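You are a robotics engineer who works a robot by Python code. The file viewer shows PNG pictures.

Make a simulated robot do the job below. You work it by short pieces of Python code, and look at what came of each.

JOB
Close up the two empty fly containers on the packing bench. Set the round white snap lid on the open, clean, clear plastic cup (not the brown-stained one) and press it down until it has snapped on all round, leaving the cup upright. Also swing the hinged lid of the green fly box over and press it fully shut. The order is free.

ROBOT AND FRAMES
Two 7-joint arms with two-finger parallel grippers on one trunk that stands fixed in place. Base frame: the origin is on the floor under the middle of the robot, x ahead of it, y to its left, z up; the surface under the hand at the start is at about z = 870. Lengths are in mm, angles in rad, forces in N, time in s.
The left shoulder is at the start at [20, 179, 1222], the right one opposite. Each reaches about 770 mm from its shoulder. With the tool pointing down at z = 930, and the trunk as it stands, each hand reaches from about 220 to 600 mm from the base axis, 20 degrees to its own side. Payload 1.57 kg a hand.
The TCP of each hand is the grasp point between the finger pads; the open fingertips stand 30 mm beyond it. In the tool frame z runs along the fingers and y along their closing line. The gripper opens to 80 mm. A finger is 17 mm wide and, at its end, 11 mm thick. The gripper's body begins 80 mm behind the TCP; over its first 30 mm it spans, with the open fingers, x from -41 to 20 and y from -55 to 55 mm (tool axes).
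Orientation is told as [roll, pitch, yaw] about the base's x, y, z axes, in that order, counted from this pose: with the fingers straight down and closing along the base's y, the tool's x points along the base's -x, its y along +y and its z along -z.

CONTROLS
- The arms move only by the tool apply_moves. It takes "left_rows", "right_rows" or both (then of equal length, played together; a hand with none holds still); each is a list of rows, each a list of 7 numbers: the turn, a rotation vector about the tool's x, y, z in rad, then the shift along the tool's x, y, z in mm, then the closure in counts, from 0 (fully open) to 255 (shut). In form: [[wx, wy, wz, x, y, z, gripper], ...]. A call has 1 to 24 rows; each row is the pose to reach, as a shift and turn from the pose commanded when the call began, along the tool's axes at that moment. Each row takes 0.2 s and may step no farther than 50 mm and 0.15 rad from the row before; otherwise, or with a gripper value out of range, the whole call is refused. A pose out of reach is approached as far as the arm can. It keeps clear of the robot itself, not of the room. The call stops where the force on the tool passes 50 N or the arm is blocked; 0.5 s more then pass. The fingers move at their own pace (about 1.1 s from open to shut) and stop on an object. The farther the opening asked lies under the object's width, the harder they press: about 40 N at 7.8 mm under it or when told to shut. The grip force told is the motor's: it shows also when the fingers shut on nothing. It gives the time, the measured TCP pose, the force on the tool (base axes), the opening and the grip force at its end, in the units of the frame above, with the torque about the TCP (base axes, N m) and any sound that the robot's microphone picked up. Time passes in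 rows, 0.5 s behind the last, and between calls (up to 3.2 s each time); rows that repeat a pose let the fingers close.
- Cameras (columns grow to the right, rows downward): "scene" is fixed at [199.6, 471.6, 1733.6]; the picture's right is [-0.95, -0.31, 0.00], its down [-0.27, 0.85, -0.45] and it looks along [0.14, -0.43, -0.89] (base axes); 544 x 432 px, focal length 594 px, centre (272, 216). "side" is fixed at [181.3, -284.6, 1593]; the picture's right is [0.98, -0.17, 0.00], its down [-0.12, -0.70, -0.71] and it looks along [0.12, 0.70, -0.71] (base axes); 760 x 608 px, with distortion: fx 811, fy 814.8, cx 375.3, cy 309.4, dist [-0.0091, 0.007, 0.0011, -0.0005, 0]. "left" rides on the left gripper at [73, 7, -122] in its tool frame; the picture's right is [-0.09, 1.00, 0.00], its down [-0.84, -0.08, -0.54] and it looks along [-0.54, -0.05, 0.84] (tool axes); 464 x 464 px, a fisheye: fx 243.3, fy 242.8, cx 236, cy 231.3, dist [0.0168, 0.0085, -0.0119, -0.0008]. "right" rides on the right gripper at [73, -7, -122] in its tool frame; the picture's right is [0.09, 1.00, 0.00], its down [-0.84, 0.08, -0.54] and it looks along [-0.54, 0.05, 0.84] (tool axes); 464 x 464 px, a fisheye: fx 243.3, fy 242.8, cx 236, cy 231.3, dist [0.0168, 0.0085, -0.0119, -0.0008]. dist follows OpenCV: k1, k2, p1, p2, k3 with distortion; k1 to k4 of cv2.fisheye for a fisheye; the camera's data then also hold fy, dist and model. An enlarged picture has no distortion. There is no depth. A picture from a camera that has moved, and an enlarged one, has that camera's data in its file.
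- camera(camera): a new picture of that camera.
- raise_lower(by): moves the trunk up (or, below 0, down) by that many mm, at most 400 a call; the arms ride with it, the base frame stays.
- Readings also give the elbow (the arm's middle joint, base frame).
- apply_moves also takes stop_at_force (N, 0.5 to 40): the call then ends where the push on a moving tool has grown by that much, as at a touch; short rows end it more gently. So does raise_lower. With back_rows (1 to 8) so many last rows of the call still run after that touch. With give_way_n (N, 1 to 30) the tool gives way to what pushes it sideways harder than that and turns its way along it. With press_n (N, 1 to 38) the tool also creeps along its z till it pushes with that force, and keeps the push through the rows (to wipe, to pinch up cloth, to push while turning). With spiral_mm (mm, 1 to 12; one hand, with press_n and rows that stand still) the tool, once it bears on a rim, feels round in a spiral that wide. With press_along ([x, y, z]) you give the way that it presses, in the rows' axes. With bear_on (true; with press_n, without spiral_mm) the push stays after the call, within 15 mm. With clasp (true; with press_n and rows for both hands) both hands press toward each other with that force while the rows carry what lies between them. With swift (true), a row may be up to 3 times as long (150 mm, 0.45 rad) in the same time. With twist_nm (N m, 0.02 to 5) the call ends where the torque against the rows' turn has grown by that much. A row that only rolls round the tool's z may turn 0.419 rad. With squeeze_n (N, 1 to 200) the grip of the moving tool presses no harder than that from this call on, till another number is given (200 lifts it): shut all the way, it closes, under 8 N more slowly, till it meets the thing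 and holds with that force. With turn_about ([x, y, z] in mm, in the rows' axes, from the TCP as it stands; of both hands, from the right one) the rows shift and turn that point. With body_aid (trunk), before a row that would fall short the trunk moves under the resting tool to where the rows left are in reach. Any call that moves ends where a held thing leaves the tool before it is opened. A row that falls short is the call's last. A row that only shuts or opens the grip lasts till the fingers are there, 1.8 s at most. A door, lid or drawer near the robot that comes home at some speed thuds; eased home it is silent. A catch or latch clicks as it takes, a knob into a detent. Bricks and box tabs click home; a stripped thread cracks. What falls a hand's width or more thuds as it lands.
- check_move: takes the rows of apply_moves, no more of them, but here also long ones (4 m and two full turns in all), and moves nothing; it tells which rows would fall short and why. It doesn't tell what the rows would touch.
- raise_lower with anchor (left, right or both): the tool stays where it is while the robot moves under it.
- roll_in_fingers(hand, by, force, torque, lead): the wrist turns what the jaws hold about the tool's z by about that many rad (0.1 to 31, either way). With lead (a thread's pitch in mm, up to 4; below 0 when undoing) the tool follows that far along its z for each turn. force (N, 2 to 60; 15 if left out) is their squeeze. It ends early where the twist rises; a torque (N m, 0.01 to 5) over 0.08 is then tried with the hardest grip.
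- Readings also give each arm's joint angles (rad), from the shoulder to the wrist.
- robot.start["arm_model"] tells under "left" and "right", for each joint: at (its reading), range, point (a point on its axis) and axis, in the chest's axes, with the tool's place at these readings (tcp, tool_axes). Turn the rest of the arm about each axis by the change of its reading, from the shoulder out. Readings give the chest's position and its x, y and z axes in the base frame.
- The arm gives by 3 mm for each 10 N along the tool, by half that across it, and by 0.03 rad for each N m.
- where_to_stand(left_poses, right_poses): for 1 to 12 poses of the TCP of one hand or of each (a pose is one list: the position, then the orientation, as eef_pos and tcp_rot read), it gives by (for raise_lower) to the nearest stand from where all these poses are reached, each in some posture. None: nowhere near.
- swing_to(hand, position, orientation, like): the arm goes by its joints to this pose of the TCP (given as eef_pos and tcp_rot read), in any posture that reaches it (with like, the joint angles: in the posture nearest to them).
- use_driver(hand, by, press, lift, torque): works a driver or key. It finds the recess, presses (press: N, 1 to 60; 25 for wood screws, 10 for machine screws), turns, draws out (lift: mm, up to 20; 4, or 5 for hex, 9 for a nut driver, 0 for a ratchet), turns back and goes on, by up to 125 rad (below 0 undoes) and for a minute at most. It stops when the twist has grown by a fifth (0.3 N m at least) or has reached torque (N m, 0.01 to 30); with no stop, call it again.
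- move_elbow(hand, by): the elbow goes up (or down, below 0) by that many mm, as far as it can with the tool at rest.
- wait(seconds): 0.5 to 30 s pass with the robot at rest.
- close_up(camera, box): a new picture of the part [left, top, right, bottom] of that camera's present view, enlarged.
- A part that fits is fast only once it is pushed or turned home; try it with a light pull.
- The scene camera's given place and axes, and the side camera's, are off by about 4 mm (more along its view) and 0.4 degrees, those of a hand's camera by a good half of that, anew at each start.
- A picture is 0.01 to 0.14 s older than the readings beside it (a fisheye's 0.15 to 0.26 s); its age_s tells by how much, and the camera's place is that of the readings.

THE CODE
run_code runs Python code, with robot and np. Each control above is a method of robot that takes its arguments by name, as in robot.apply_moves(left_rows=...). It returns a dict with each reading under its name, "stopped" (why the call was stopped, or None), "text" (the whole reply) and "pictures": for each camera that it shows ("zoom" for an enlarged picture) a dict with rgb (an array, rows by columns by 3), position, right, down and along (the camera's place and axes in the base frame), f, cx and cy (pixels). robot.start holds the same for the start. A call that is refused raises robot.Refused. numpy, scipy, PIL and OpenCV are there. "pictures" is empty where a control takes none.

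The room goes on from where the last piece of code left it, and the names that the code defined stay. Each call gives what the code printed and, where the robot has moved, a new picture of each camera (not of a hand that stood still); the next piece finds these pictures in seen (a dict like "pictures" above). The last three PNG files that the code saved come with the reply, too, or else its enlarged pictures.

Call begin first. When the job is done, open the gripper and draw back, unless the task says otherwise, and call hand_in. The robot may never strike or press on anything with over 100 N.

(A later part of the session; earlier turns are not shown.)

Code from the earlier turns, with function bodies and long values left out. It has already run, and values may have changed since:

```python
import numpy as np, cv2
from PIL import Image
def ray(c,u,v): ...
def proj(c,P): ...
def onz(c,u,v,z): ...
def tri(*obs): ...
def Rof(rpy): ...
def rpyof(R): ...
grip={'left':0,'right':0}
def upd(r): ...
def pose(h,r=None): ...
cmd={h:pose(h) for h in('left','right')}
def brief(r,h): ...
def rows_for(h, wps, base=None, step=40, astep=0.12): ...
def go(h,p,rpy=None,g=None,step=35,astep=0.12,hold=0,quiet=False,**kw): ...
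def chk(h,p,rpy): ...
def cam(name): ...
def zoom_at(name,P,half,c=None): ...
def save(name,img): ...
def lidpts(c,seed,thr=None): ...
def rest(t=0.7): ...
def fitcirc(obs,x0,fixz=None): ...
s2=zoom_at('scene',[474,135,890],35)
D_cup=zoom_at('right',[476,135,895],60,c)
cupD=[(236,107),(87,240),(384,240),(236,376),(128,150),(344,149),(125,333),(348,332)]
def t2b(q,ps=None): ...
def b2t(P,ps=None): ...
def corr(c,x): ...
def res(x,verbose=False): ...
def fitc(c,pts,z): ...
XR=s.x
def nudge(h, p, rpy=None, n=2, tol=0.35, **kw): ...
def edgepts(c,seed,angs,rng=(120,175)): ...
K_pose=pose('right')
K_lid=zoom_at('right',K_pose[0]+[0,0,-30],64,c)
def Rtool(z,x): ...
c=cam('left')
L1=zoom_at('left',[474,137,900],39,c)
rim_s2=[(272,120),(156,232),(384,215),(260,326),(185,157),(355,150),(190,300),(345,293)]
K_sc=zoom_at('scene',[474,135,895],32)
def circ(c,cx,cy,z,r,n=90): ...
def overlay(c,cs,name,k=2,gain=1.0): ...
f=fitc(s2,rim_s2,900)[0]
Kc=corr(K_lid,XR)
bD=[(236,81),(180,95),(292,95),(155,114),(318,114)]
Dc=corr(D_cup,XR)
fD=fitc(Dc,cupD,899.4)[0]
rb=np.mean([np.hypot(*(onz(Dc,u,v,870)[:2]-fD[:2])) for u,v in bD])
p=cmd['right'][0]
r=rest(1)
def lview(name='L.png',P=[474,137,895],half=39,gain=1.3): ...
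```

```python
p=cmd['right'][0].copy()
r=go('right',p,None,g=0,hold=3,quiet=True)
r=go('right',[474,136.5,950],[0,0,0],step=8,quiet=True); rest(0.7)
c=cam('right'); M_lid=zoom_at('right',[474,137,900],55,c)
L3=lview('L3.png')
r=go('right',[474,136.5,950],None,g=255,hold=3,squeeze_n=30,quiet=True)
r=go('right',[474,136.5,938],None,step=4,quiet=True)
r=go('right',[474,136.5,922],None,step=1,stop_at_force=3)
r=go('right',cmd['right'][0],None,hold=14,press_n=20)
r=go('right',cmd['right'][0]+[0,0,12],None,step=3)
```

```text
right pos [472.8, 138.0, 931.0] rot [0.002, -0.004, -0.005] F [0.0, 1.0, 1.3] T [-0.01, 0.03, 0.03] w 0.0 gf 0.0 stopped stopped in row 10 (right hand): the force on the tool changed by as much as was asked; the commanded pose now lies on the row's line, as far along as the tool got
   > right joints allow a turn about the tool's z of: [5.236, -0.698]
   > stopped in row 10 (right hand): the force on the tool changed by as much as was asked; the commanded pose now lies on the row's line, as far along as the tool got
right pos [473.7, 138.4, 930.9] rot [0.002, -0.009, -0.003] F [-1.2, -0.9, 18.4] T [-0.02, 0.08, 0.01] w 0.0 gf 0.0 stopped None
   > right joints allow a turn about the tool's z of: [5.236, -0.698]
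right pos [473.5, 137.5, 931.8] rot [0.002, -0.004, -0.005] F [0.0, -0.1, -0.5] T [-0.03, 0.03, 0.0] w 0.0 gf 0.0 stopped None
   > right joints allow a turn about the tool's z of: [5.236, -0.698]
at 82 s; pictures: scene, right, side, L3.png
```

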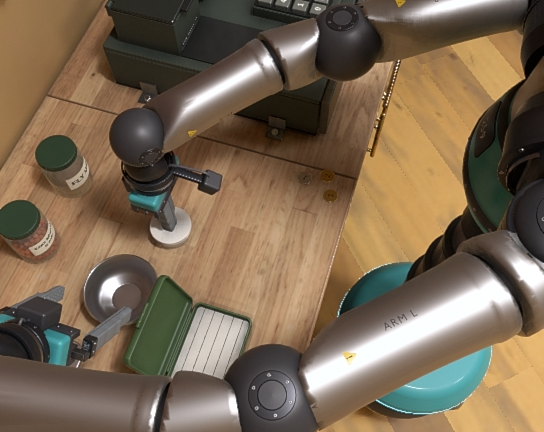

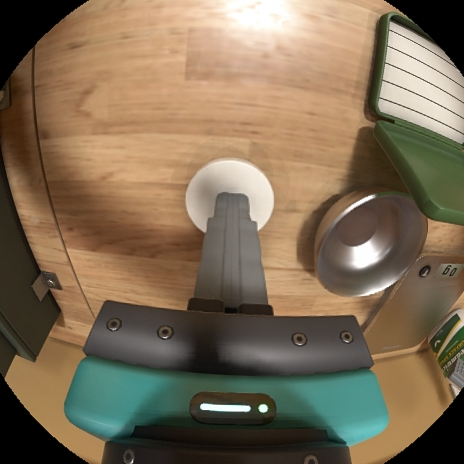

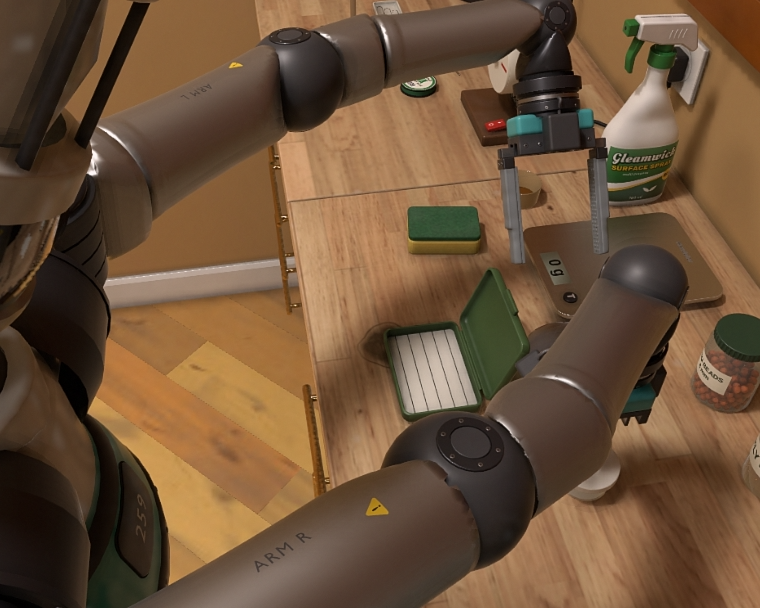

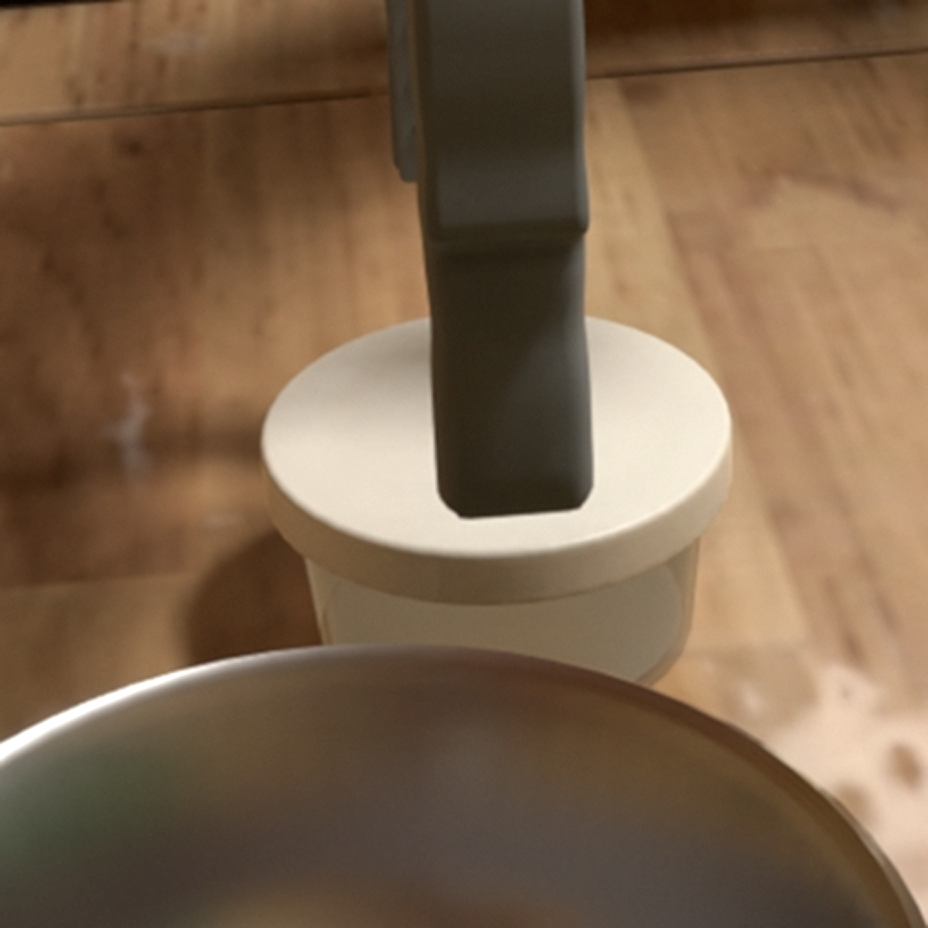

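```python
rest(0.5); cmd['right']=pose('right')
def press_here(h,n,hold=12):
    p0,R0_=cmd[h]
    r=upd(robot.apply_moves(**{h+'_rows':[[0,0,0,0,0,0,grip[h]]]*hold},press_n=n)); brief(r,h)
    pm=pose(h)[0]
    r=upd(robot.apply_moves(**{h+'_rows':[[0,0,0,0,0,-4*i,grip[h]] for i in range(1,7)]}))
    rest(0.5); cmd[h]=pose(h); print('   released at',cmd[h][0])
go('right',[474,137,945],[0,0,0],step=4,quiet=True)
go('right',[474,137,945],None,g=150,hold=2,quiet=True)
for yaw in (0,-1.571):
    go('right',[474,137,942],[0,0,yaw],quiet=True); rest(0.5)
    go('right',[474,137,924],None,step=1,stop_at_force=3)
    press_here('right',20)
L4=lview('L4.png')
```

```text
right pos [473.7, 137.7, 930.9] rot [-0.003, 0.002, 0.006] F [0.3, -0.1, 0.5] T [0.02, 0.01, -0.01] w 33.1 gf 0.1 stopped stopped in row 15 (right hand): the force on the tool changed by as much as was asked; the commanded pose now lies on the row's line, as far along as the tool got
   > right joints allow a turn about the tool's z of: [5.236, -0.698]
   > stopped in row 15 (right hand): the force on the tool changed by as much as was asked; the commanded pose now lies on the row's line, as far along as the tool got
right pos [473.5, 137.7, 930.6] rot [0.002, -0.004, 0.007] F [0.6, 0.5, 18.2] T [-0.02, 0.02, -0.01] w 33.1 gf 0.0 stopped None
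   > right joints allow a turn about the tool's z of: [5.236, -0.524]
   released at [474.  138.7 945.2]
right pos [473.1, 136.5, 931.3] rot [0.002, -0.004, -1.566] F [-0.3, 0.4, 1.8] T [0.01, -0.01, 0.04] w 33.1 gf 0.1 stopped stopped in row 14 (right hand): the force on the tool changed by as much as was asked; the commanded pose now lies on the row's line, as far along as the tool got
   > right joints allow a turn about the tool's z of: [3.665, -2.269]
   > stopped in row 14 (right hand): the force on the tool changed by as much as was asked; the commanded pose now lies on the row's line, as far along as the tool got
right pos [474.5, 136.0, 929.8] rot [0.006, -0.001, -1.569] F [0.0, -0.1, 18.2] T [-0.01, 0.1, 0.02] w 33.1 gf 0.1 stopped None
   > right joints allow a turn about the tool's z of: [3.665, -2.094]
   released at [473.7 134.  945.2]
at 107 s; pictures: scene, right, side, L4.png
```

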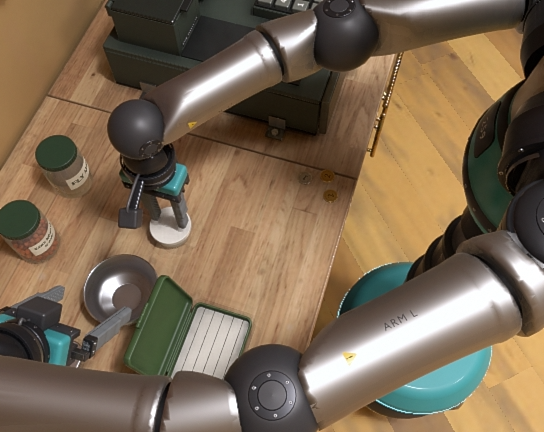

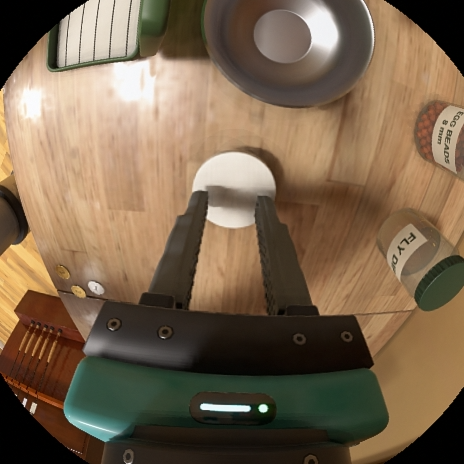

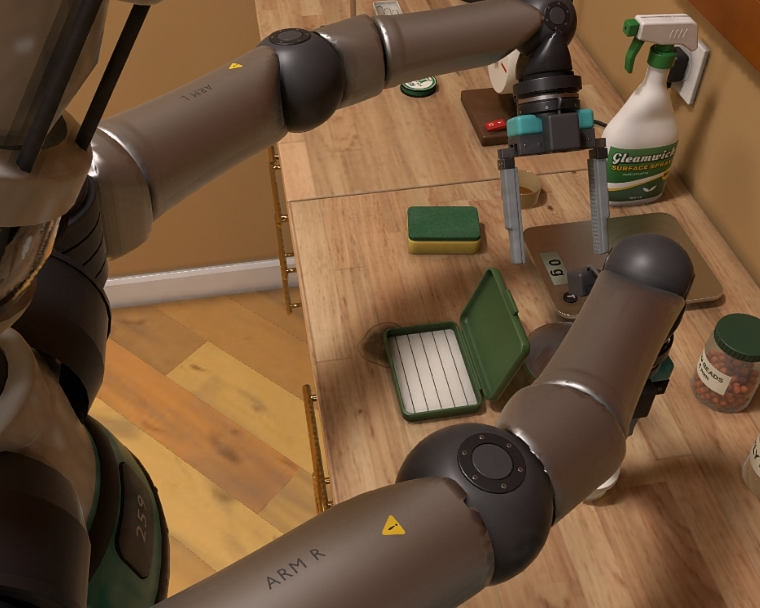

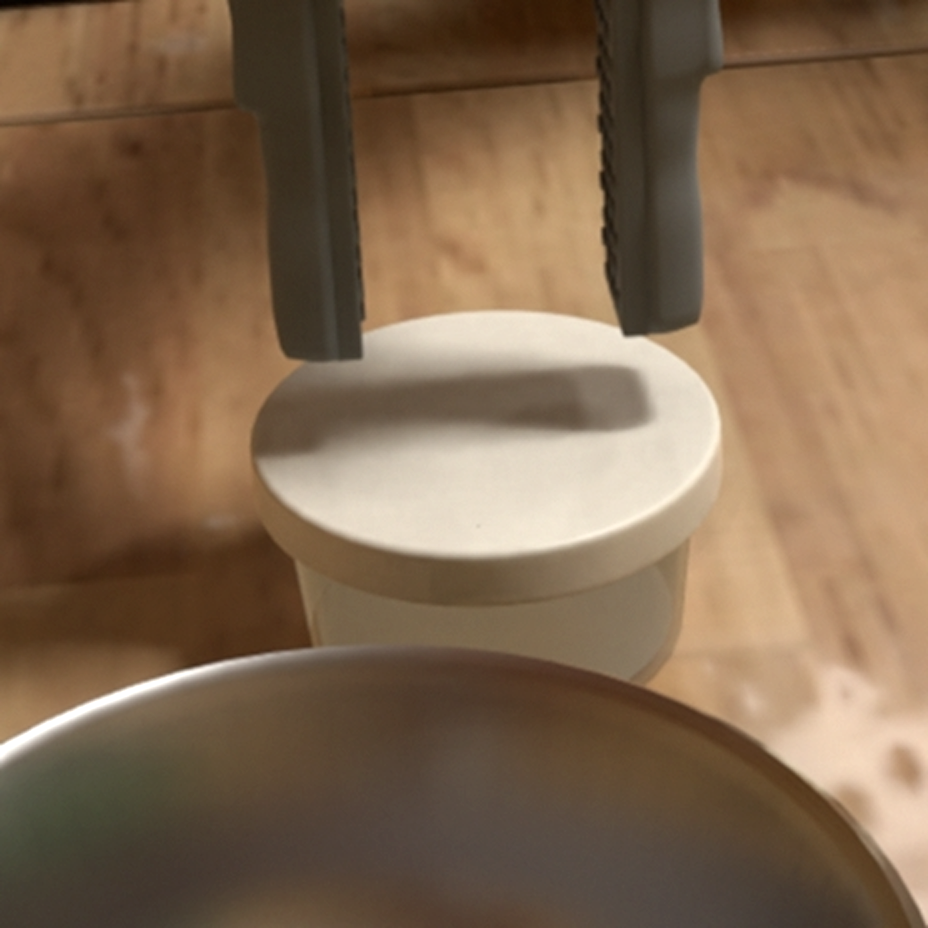

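```python
go('right',[475,137,945],None,g=0,hold=3,quiet=True)
go('right',[475,137,925],None,step=3,stop_at_force=3)
go('right',cmd['right'][0],None,g=255,hold=6,squeeze_n=8); rest(0.5)
La=lview('La.png')
p=cmd['right'][0].copy()
go('right',p+[0,0,6],None,step=1.5); rest(1)
Lb=lview('Lb.png')
save('Lab.png',np.hstack([np.array(Image.open('La.png'))[250:750,200:800],np.array(Image.open('Lb.png'))[250:750,200:800]]))
import os; os.remove('La.png'); os.remove('Lb.png')
```

```text
right pos [472.8, 137.7, 924.2] rot [0.003, -0.005, -1.569] F [-0.5, -0.6, -0.6] T [0.0, -0.03, -0.02] w 80.0 gf 0.0 stopped None
   > right joints allow a turn about the tool's z of: [0.0, 0.0]
right pos [472.7, 137.7, 924.2] rot [0.003, -0.005, -1.569] F [-0.6, -0.6, 0.9] T [-0.04, -0.03, 0.05] w 63.3 gf 5.5 stopped None
   > right joints allow a turn about the tool's z of: [0.0, 0.0]
right pos [473.4, 136.9, 931.1] rot [0.003, -0.005, -1.569] F [-0.4, -0.1, 0.9] T [0.02, -0.02, 0.01] w 63.3 gf 5.9 stopped None
   > right joints allow a turn about the tool's z of: [3.665, -2.269]
at 115 s; pictures: scene, right, side, Lab.png
```

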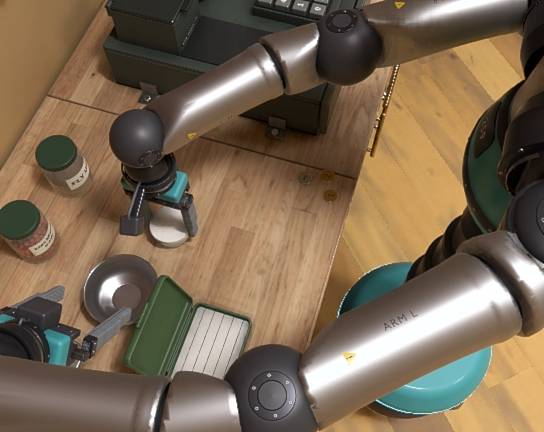

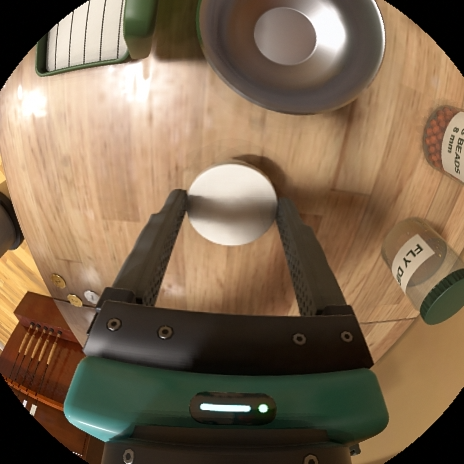

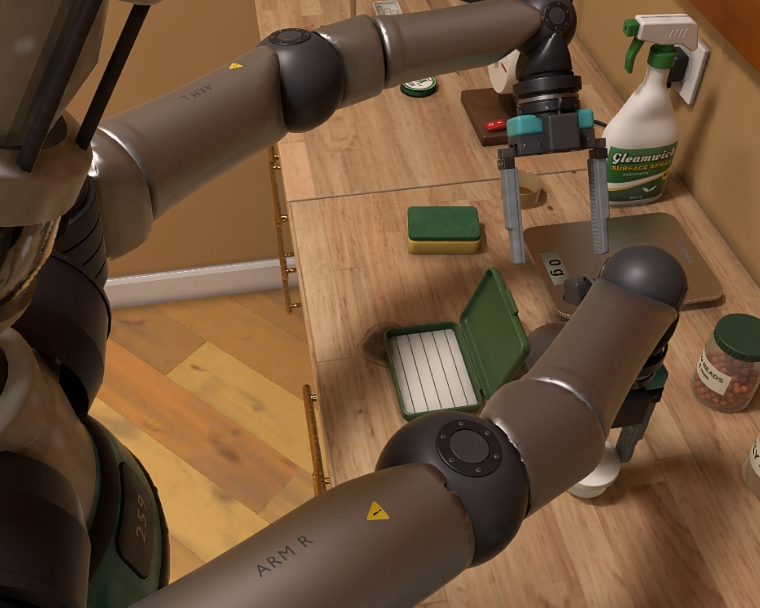

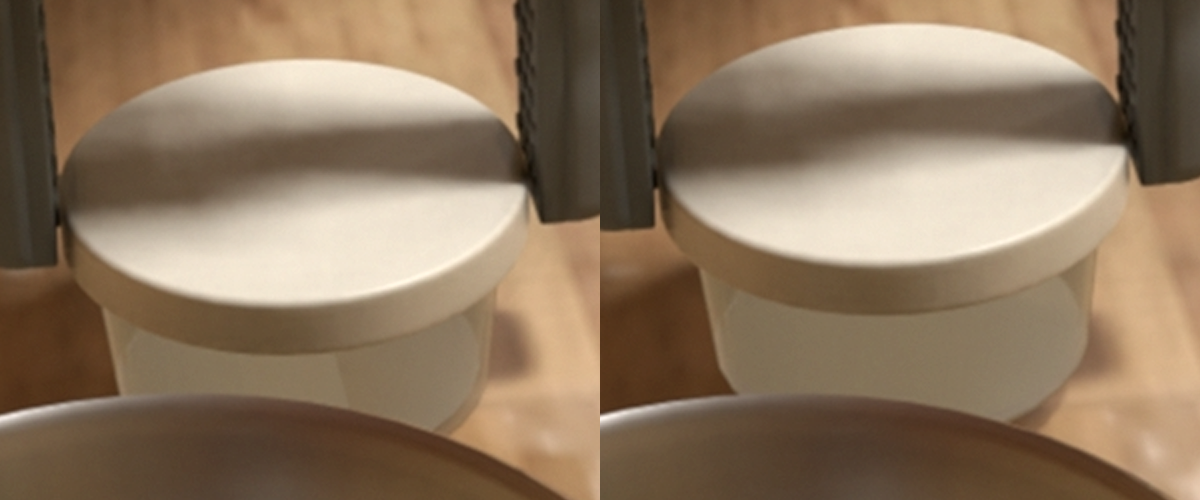

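```python
go('right',cmd['right'][0]+[0,0,-9],None,step=1,stop_at_force=2)
go('right',cmd['right'][0],None,g=0,hold=3,quiet=True)
go('right',[474,137,1000],None,step=12,quiet=True)
go('right',[440,60,1060],[0,0,0],quiet=True); rest(1)
c=cam('left'); BL1=zoom_at('left',[380,300,920],95,c)
save('BL1.png',np.clip(cv2.resize(BL1['rgb'],None,fx=2,fy=2,interpolation=cv2.INTER_CUBIC)*1.3,0,255))
BS1=zoom_at('side',[380,300,915],95)
BC1=zoom_at('scene',[380,300,915],75)
save('BS1.png',BS1['rgb']); save('BC1.png',cv2.resize(BC1['rgb'],None,fx=2,fy=2,interpolation=cv2.INTER_CUBIC))
```

```text
right pos [473.7, 137.4, 924.9] rot [0.003, -0.005, -1.569] F [-0.4, 0.1, 0.9] T [-0.03, 0.03, 0.01] w 63.3 gf 5.9 stopped stopped in row 8 (right hand): the force on the tool changed by as much as was asked; the commanded pose now lies on the row's line, as far along as the tool got
   > right joints allow a turn about the tool's z of: [3.665, -2.269]
   > stopped in row 8 (right hand): the force on the tool changed by as much as was asked; the commanded pose now lies on the row's line, as far along as the tool got
at 124 s; pictures: scene, right, side, BL1.png, BS1.png, BC1.png
```

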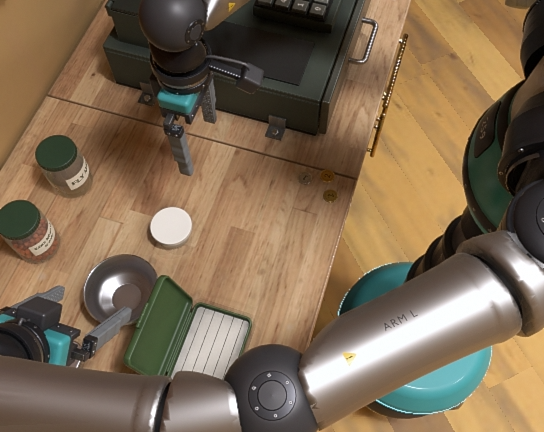

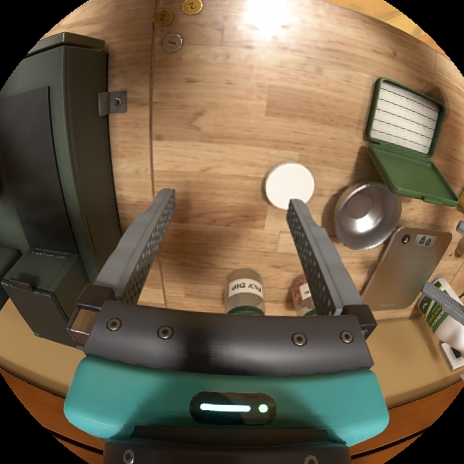

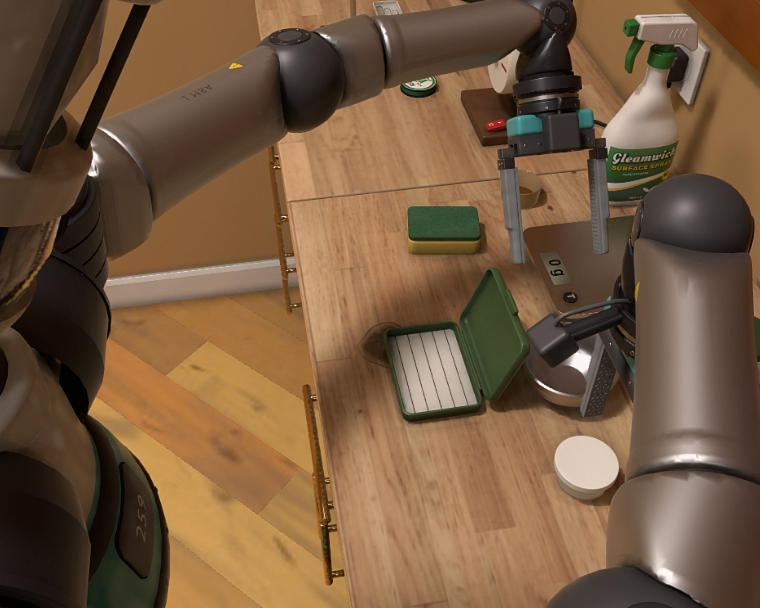

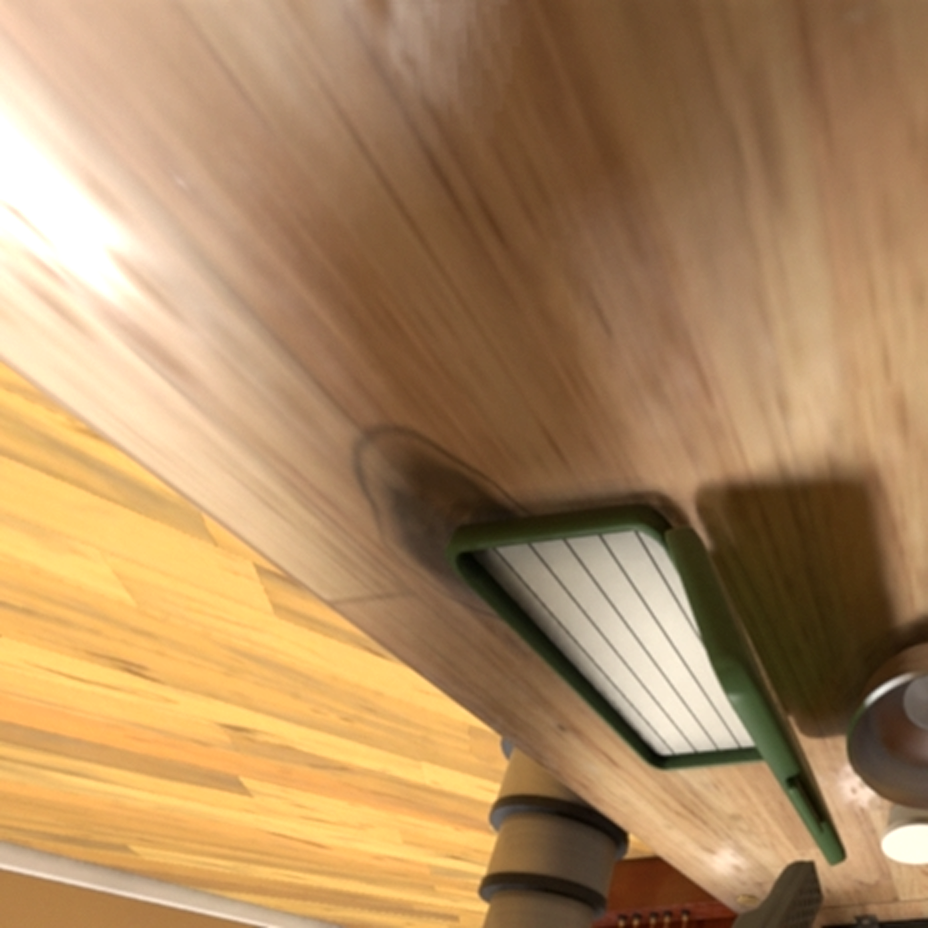

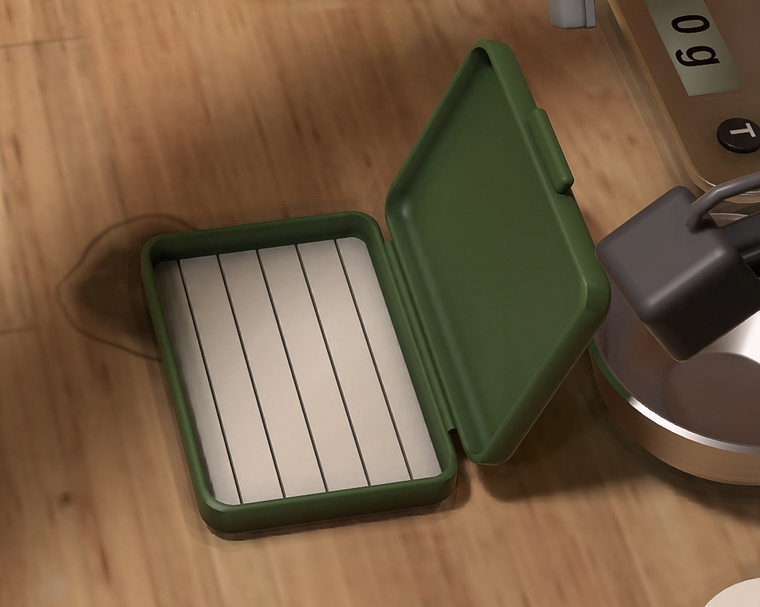

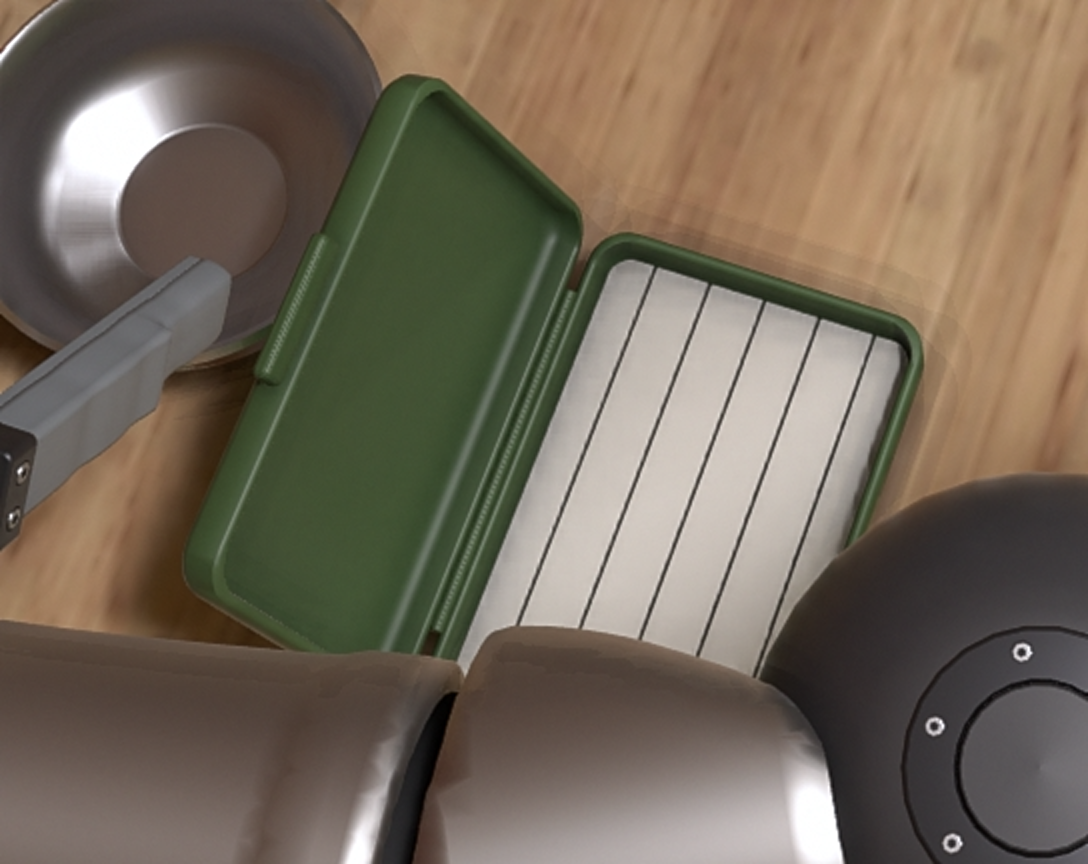

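```python
go('right',[380,20,1060],[0,0,0],quiet=True)
go('left',[430,305,1060],[0,0,0],step=20,astep=0.1); rest(1)
c=cam('left'); BL2=zoom_at('left',[375,302,905],85,c)
save('BL2.png',np.clip(cv2.resize(BL2['rgb'],None,fx=2,fy=2,interpolation=cv2.INTER_CUBIC)*1.3,0,255))
BR2=zoom_at('right',[375,302,905],60)
save('BR2.png',np.clip(cv2.resize(BR2['rgb'],None,fx=2,fy=2,interpolation=cv2.INTER_CUBIC)*1.1,0,255))
```

```text
left pos [432.2, 306.0, 1058.9] rot [0.001, -0.006, 0.002] F [0.5, 0.8, -0.7] T [0.01, 0.01, 0.04] w 80.3 gf 0.2 stopped None
   > left joints allow a turn about the tool's z of: [3.491, -2.443]
at 130 s; pictures: scene, right, left, side, BL2.png, BR2.png
```

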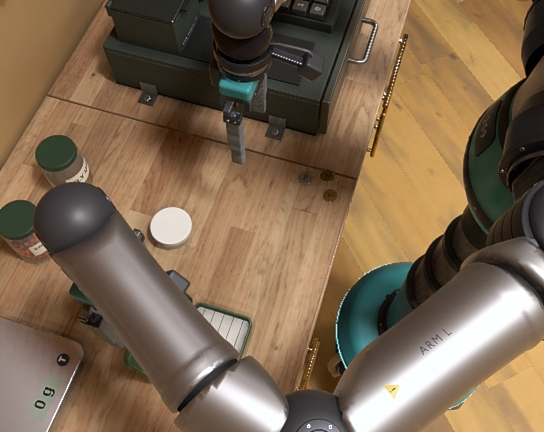

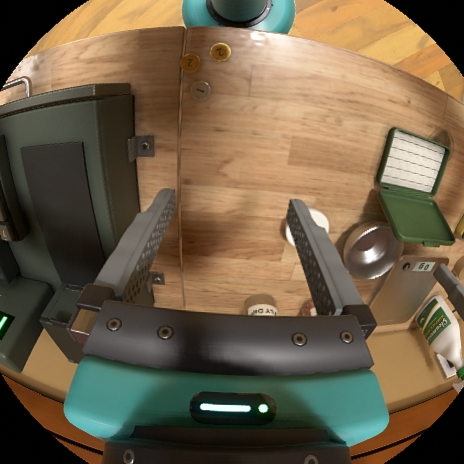

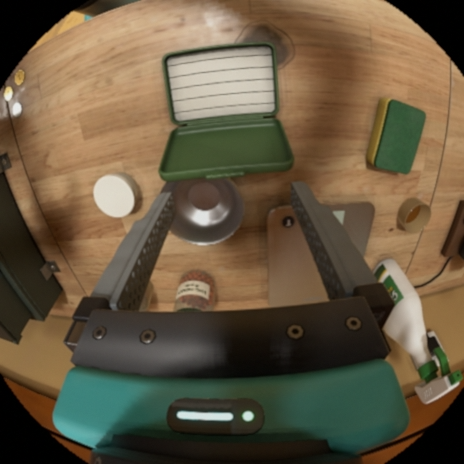

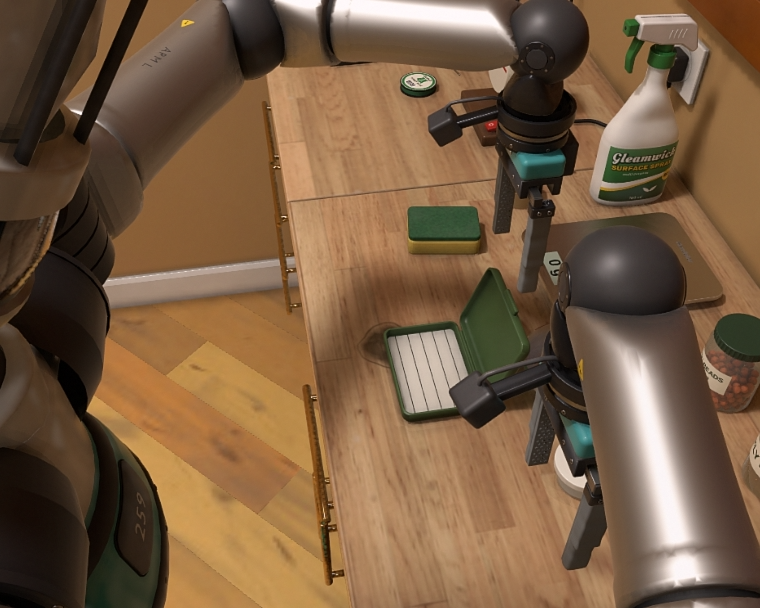

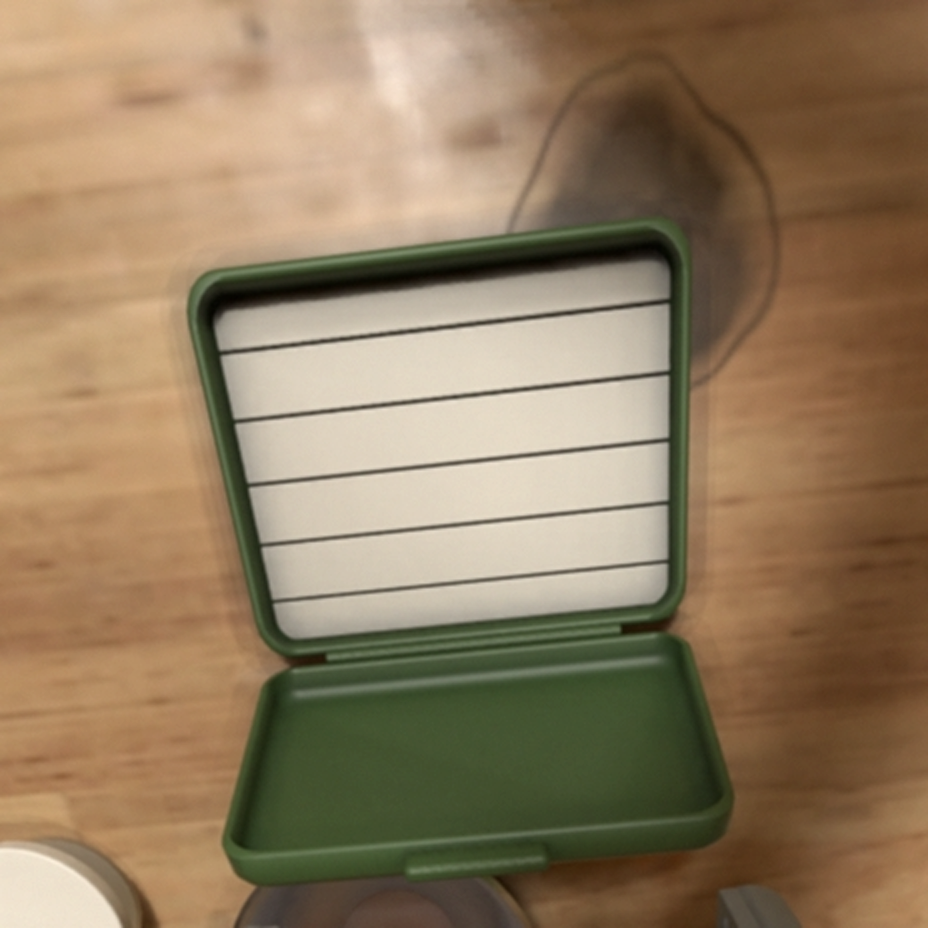

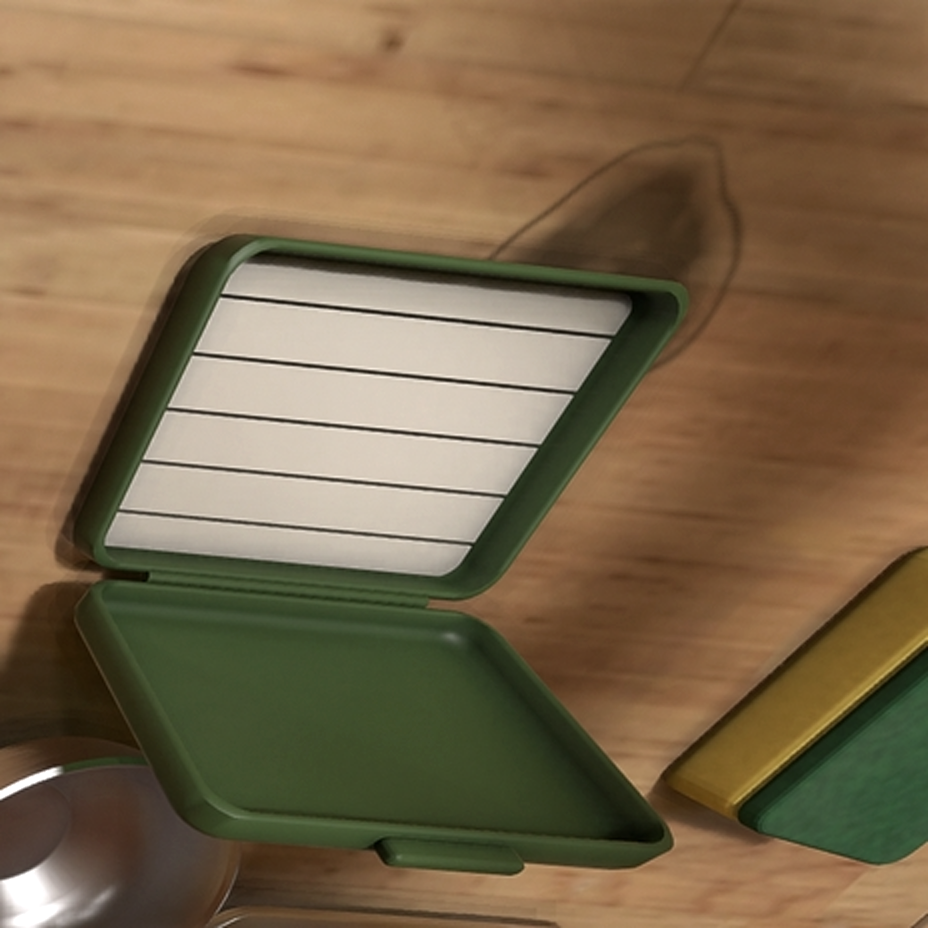

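```python
BRc=corr(BR2,XR)
def T(l,r,s=None,c=None):
    o=[(BL2,l[0]/2,l[1]/2),(BRc,r[0]/2,r[1]/2)]
    if s: o.append((BS1,*s))
    if c: o.append((BC1,c[0]/2,c[1]/2))
    return tri(*o)
print('hinge right end',T((327,658),(150,577)),T((327,658),(150,577),(452,430),(571,292)))
print('hinge left end',T((621,628),(428,601)),T((621,628),(428,601),(389,242),(434,631)))
print('tab right',T((408,866),(385,850)),T((408,866),(385,850),(562,187),(322,236)))
print('tab left',T((547,853),(518,860)),T((547,853),(518,860),(535,111),(264,377)))
print('front-right corner',T((200,283),(240,243)),T((200,283),(240,243),(212,506),(912,330)))
print('front-left corner',T((676,232),(683,287)),T((676,232),(683,287),(148,243)))
print('lid corner right (inner rim)',T((232,848),(212,803)),T((232,848),(212,803),(588,296),(436,84)))
print('lid corner left (inner rim)',T((727,803),(665,845)),T((727,803),(665,845),(480,45),(218,592)))
print('lid corner right back',T((240,878),(190,825)))
bw=[(210,242),(244,206),(175,225)]
cl=seen['left'] if 'left' in seen else c
for z in (900,910): print([onz(cl,u,v,z).round(0) for u,v in bw])
```

```text
hinge right end (array([393.1, 252.2, 891.2]), [3.2, 3.2]) (array([393.9, 255.6, 891.8]), [4.8, 4.2, 3.8, 3.4])
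hinge left end (array([393.4, 341.4, 890. ]), [3.1, 3.1]) (array([394.6, 345.5, 890.5]), [5.5, 4.1, 5.1, 3.1])
tab right (array([431.1, 279.6, 973.4]), [2.8, 2.8]) (array([432.3, 283. , 975.5]), [5.2, 4.0, 4.7, 2.5])
tab left (array([430.7, 314.1, 974.3]), [2.8, 2.8]) (array([432.1, 317.8, 976.3]), [5.7, 3.9, 5.8, 2.4])
front-right corner (array([305.7, 237.1, 885.1]), [3.9, 3.9]) (array([307. , 239.4, 888.9]), [4.4, 5.5, 3.9, 1.7])
front-left corner (array([306.3, 357.8, 886. ]), [2.5, 2.5]) (array([307.4, 357.5, 892.7]), [2.3, 5.7, 5.5])
lid corner right (inner rim) (array([424.8, 235.1, 967.1]), [3.1, 3.1]) (array([425.6, 238.5, 970.1]), [5.0, 4.8, 6.2, 2.6])
lid corner left (inner rim) (array([425.8, 358.5, 967.6]), [3.9, 3.9]) (array([426.9, 363.5, 967.2]), [6.3, 4.5, 5.3, 3.2])
lid corner right back (array([433. , 234.5, 965.6]), [2.8, 2.8])
[array([553., 258., 900.]), array([500., 310., 900.]), array([520., 213., 900.])]
[array([546., 260., 910.]), array([495., 310., 910.]), array([514., 217., 910.])]
at 130 s; pictures: none, as the robot has not moved
```

```python
go('right',[480,30,1080],[0,0,0],quiet=True)
go('left',[465,299,1040],[0,0,0],g=255,step=10,hold=3,squeeze_n=30,quiet=True)
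go('left',[465,299,983],[0,0,0],step=8,stop_at_force=2); rest(0.7)
def sview(name='S.png'):
    z=robot.close_up(camera='side',box=[350,240,580,440])['pictures']['zoom']; save(name,z['rgb']); return z
S0=sview()
```

```text
left pos [467.2, 301.4, 982.5] rot [-0.003, 0.0, -0.003] F [0.5, 0.3, 0.0] T [-0.02, -0.01, 0.02] w 0.3 gf 17.2 stopped None
   > left joints allow a turn about the tool's z of: [3.316, -2.443]
at 136 s; pictures: scene, right, left, side, S.png
```

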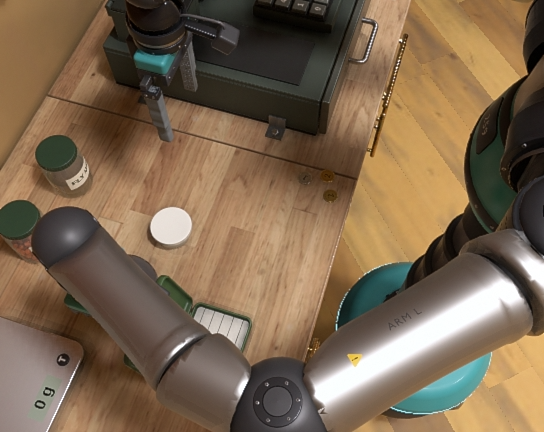

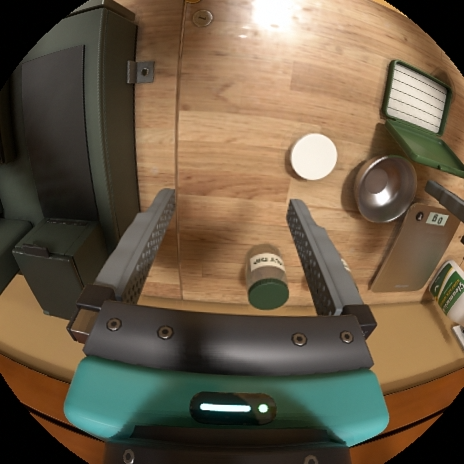

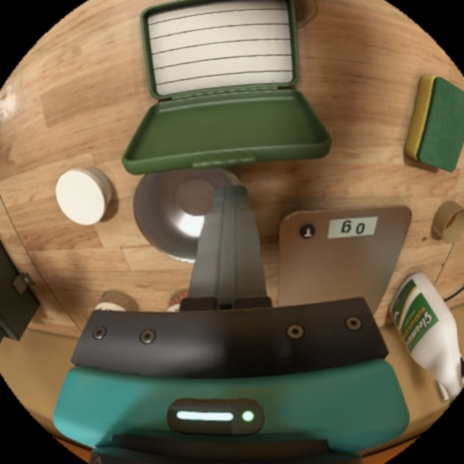

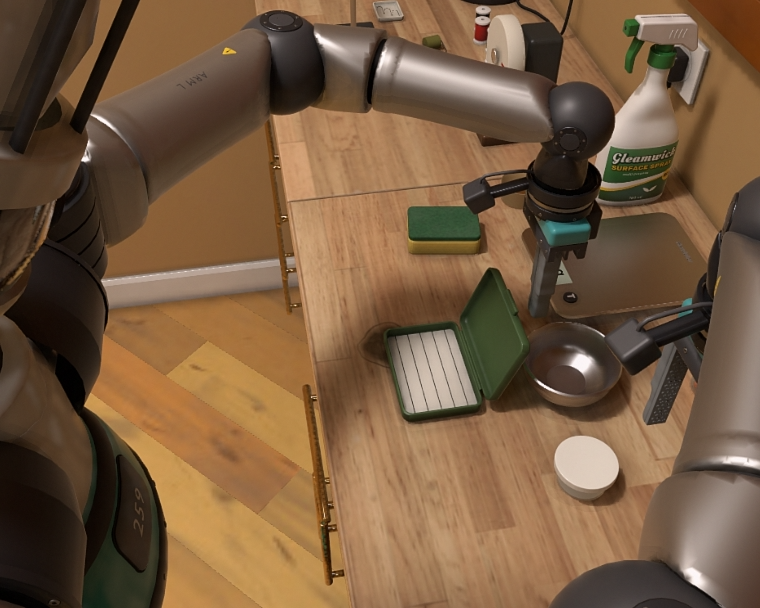

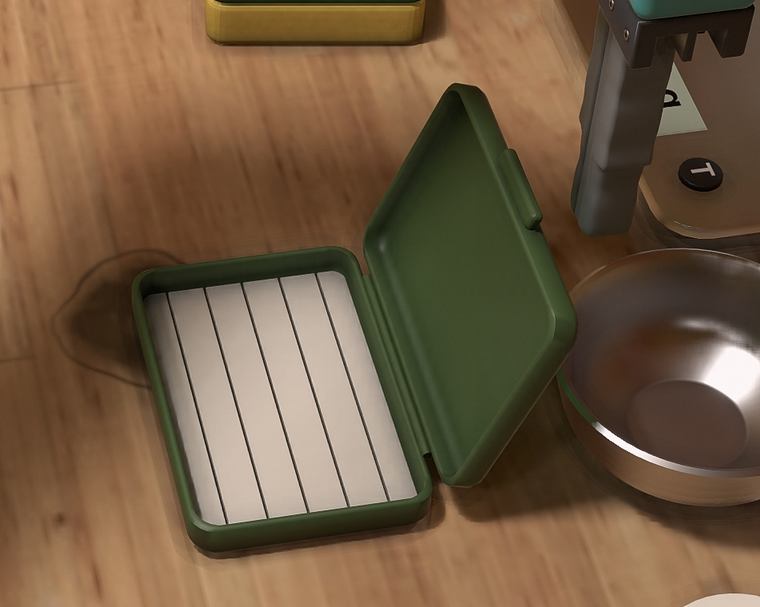

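```python
cmd['left']=pose('left')
Hx,Hz,Yb=396,890,299.5
def arcp(th,r=70,t=11):
    a=np.radians(th)
    return np.array([Hx-r*np.cos(a)+t*np.sin(a)+8.5,Yb,Hz+r*np.sin(a)+t*np.cos(a)+30])
def path(h,ps,rpy=[0,0,0],step=6,**kw):
    rows=rows_for(h,[(p,Rof(rpy),grip[h]) for p in ps],step=step)
    assert len(rows)<=24,len(rows)
    r=upd(robot.apply_moves(**{h+'_rows':rows},**kw)); brief(r,h)
    cmd[h]=pose(h) if r['stopped'] else (np.array(ps[-1],float),Rof(rpy))
    return r
path('left',[[448,Yb,983],arcp(100),arcp(90)],step=3,stop_at_force=4); rest(0.7)
S1=sview()
```

```text
left pos [415.8, 298.0, 990.7] rot [-0.003, -0.002, -0.001] F [-0.8, -0.4, 0.4] T [-0.01, -0.03, 0.01] w 0.3 gf 16.4 stopped None
   > left joints allow a turn about the tool's z of: [3.491, -2.269]
at 141 s; pictures: scene, left, side, S.png
```

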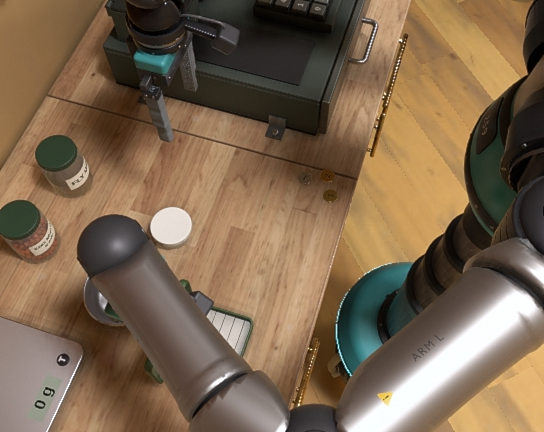

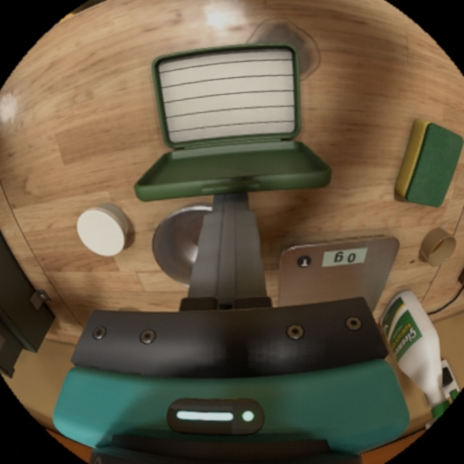

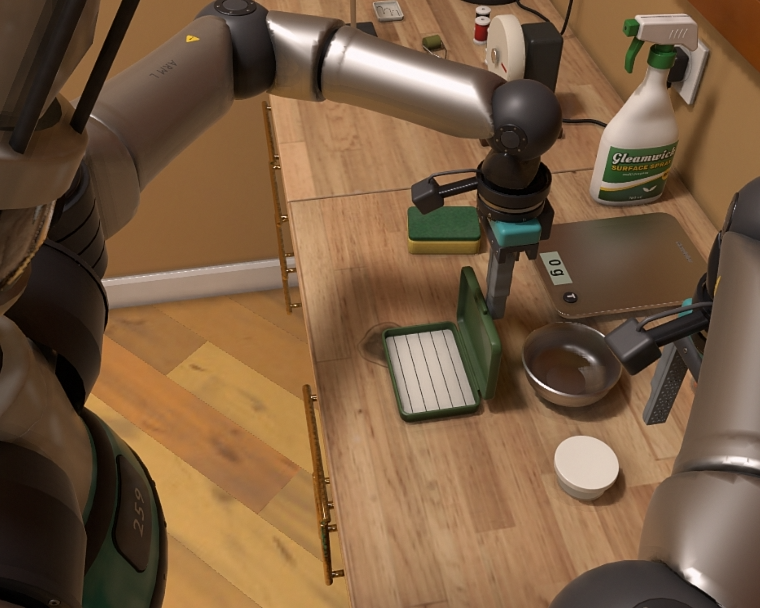

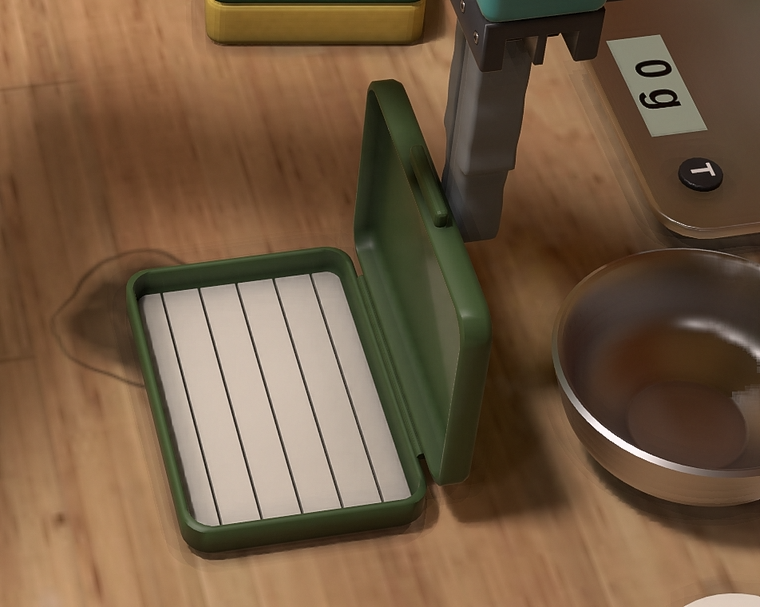

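```python
Hx=394
path('left',[arcp(t) for t in (80,70,60,52,45)],step=3.5,stop_at_force=4); rest(0.7)
S2=sview()
```

```text
left pos [359.1, 299.3, 976.5] rot [-0.003, -0.002, -0.001] F [-0.1, 1.6, 0.9] T [-0.01, 0.01, 0.01] w 0.3 gf 17.2 stopped None
   > left joints allow a turn about the tool's z of: [3.665, -2.269]
at 146 s; pictures: scene, left, side, S.png
```

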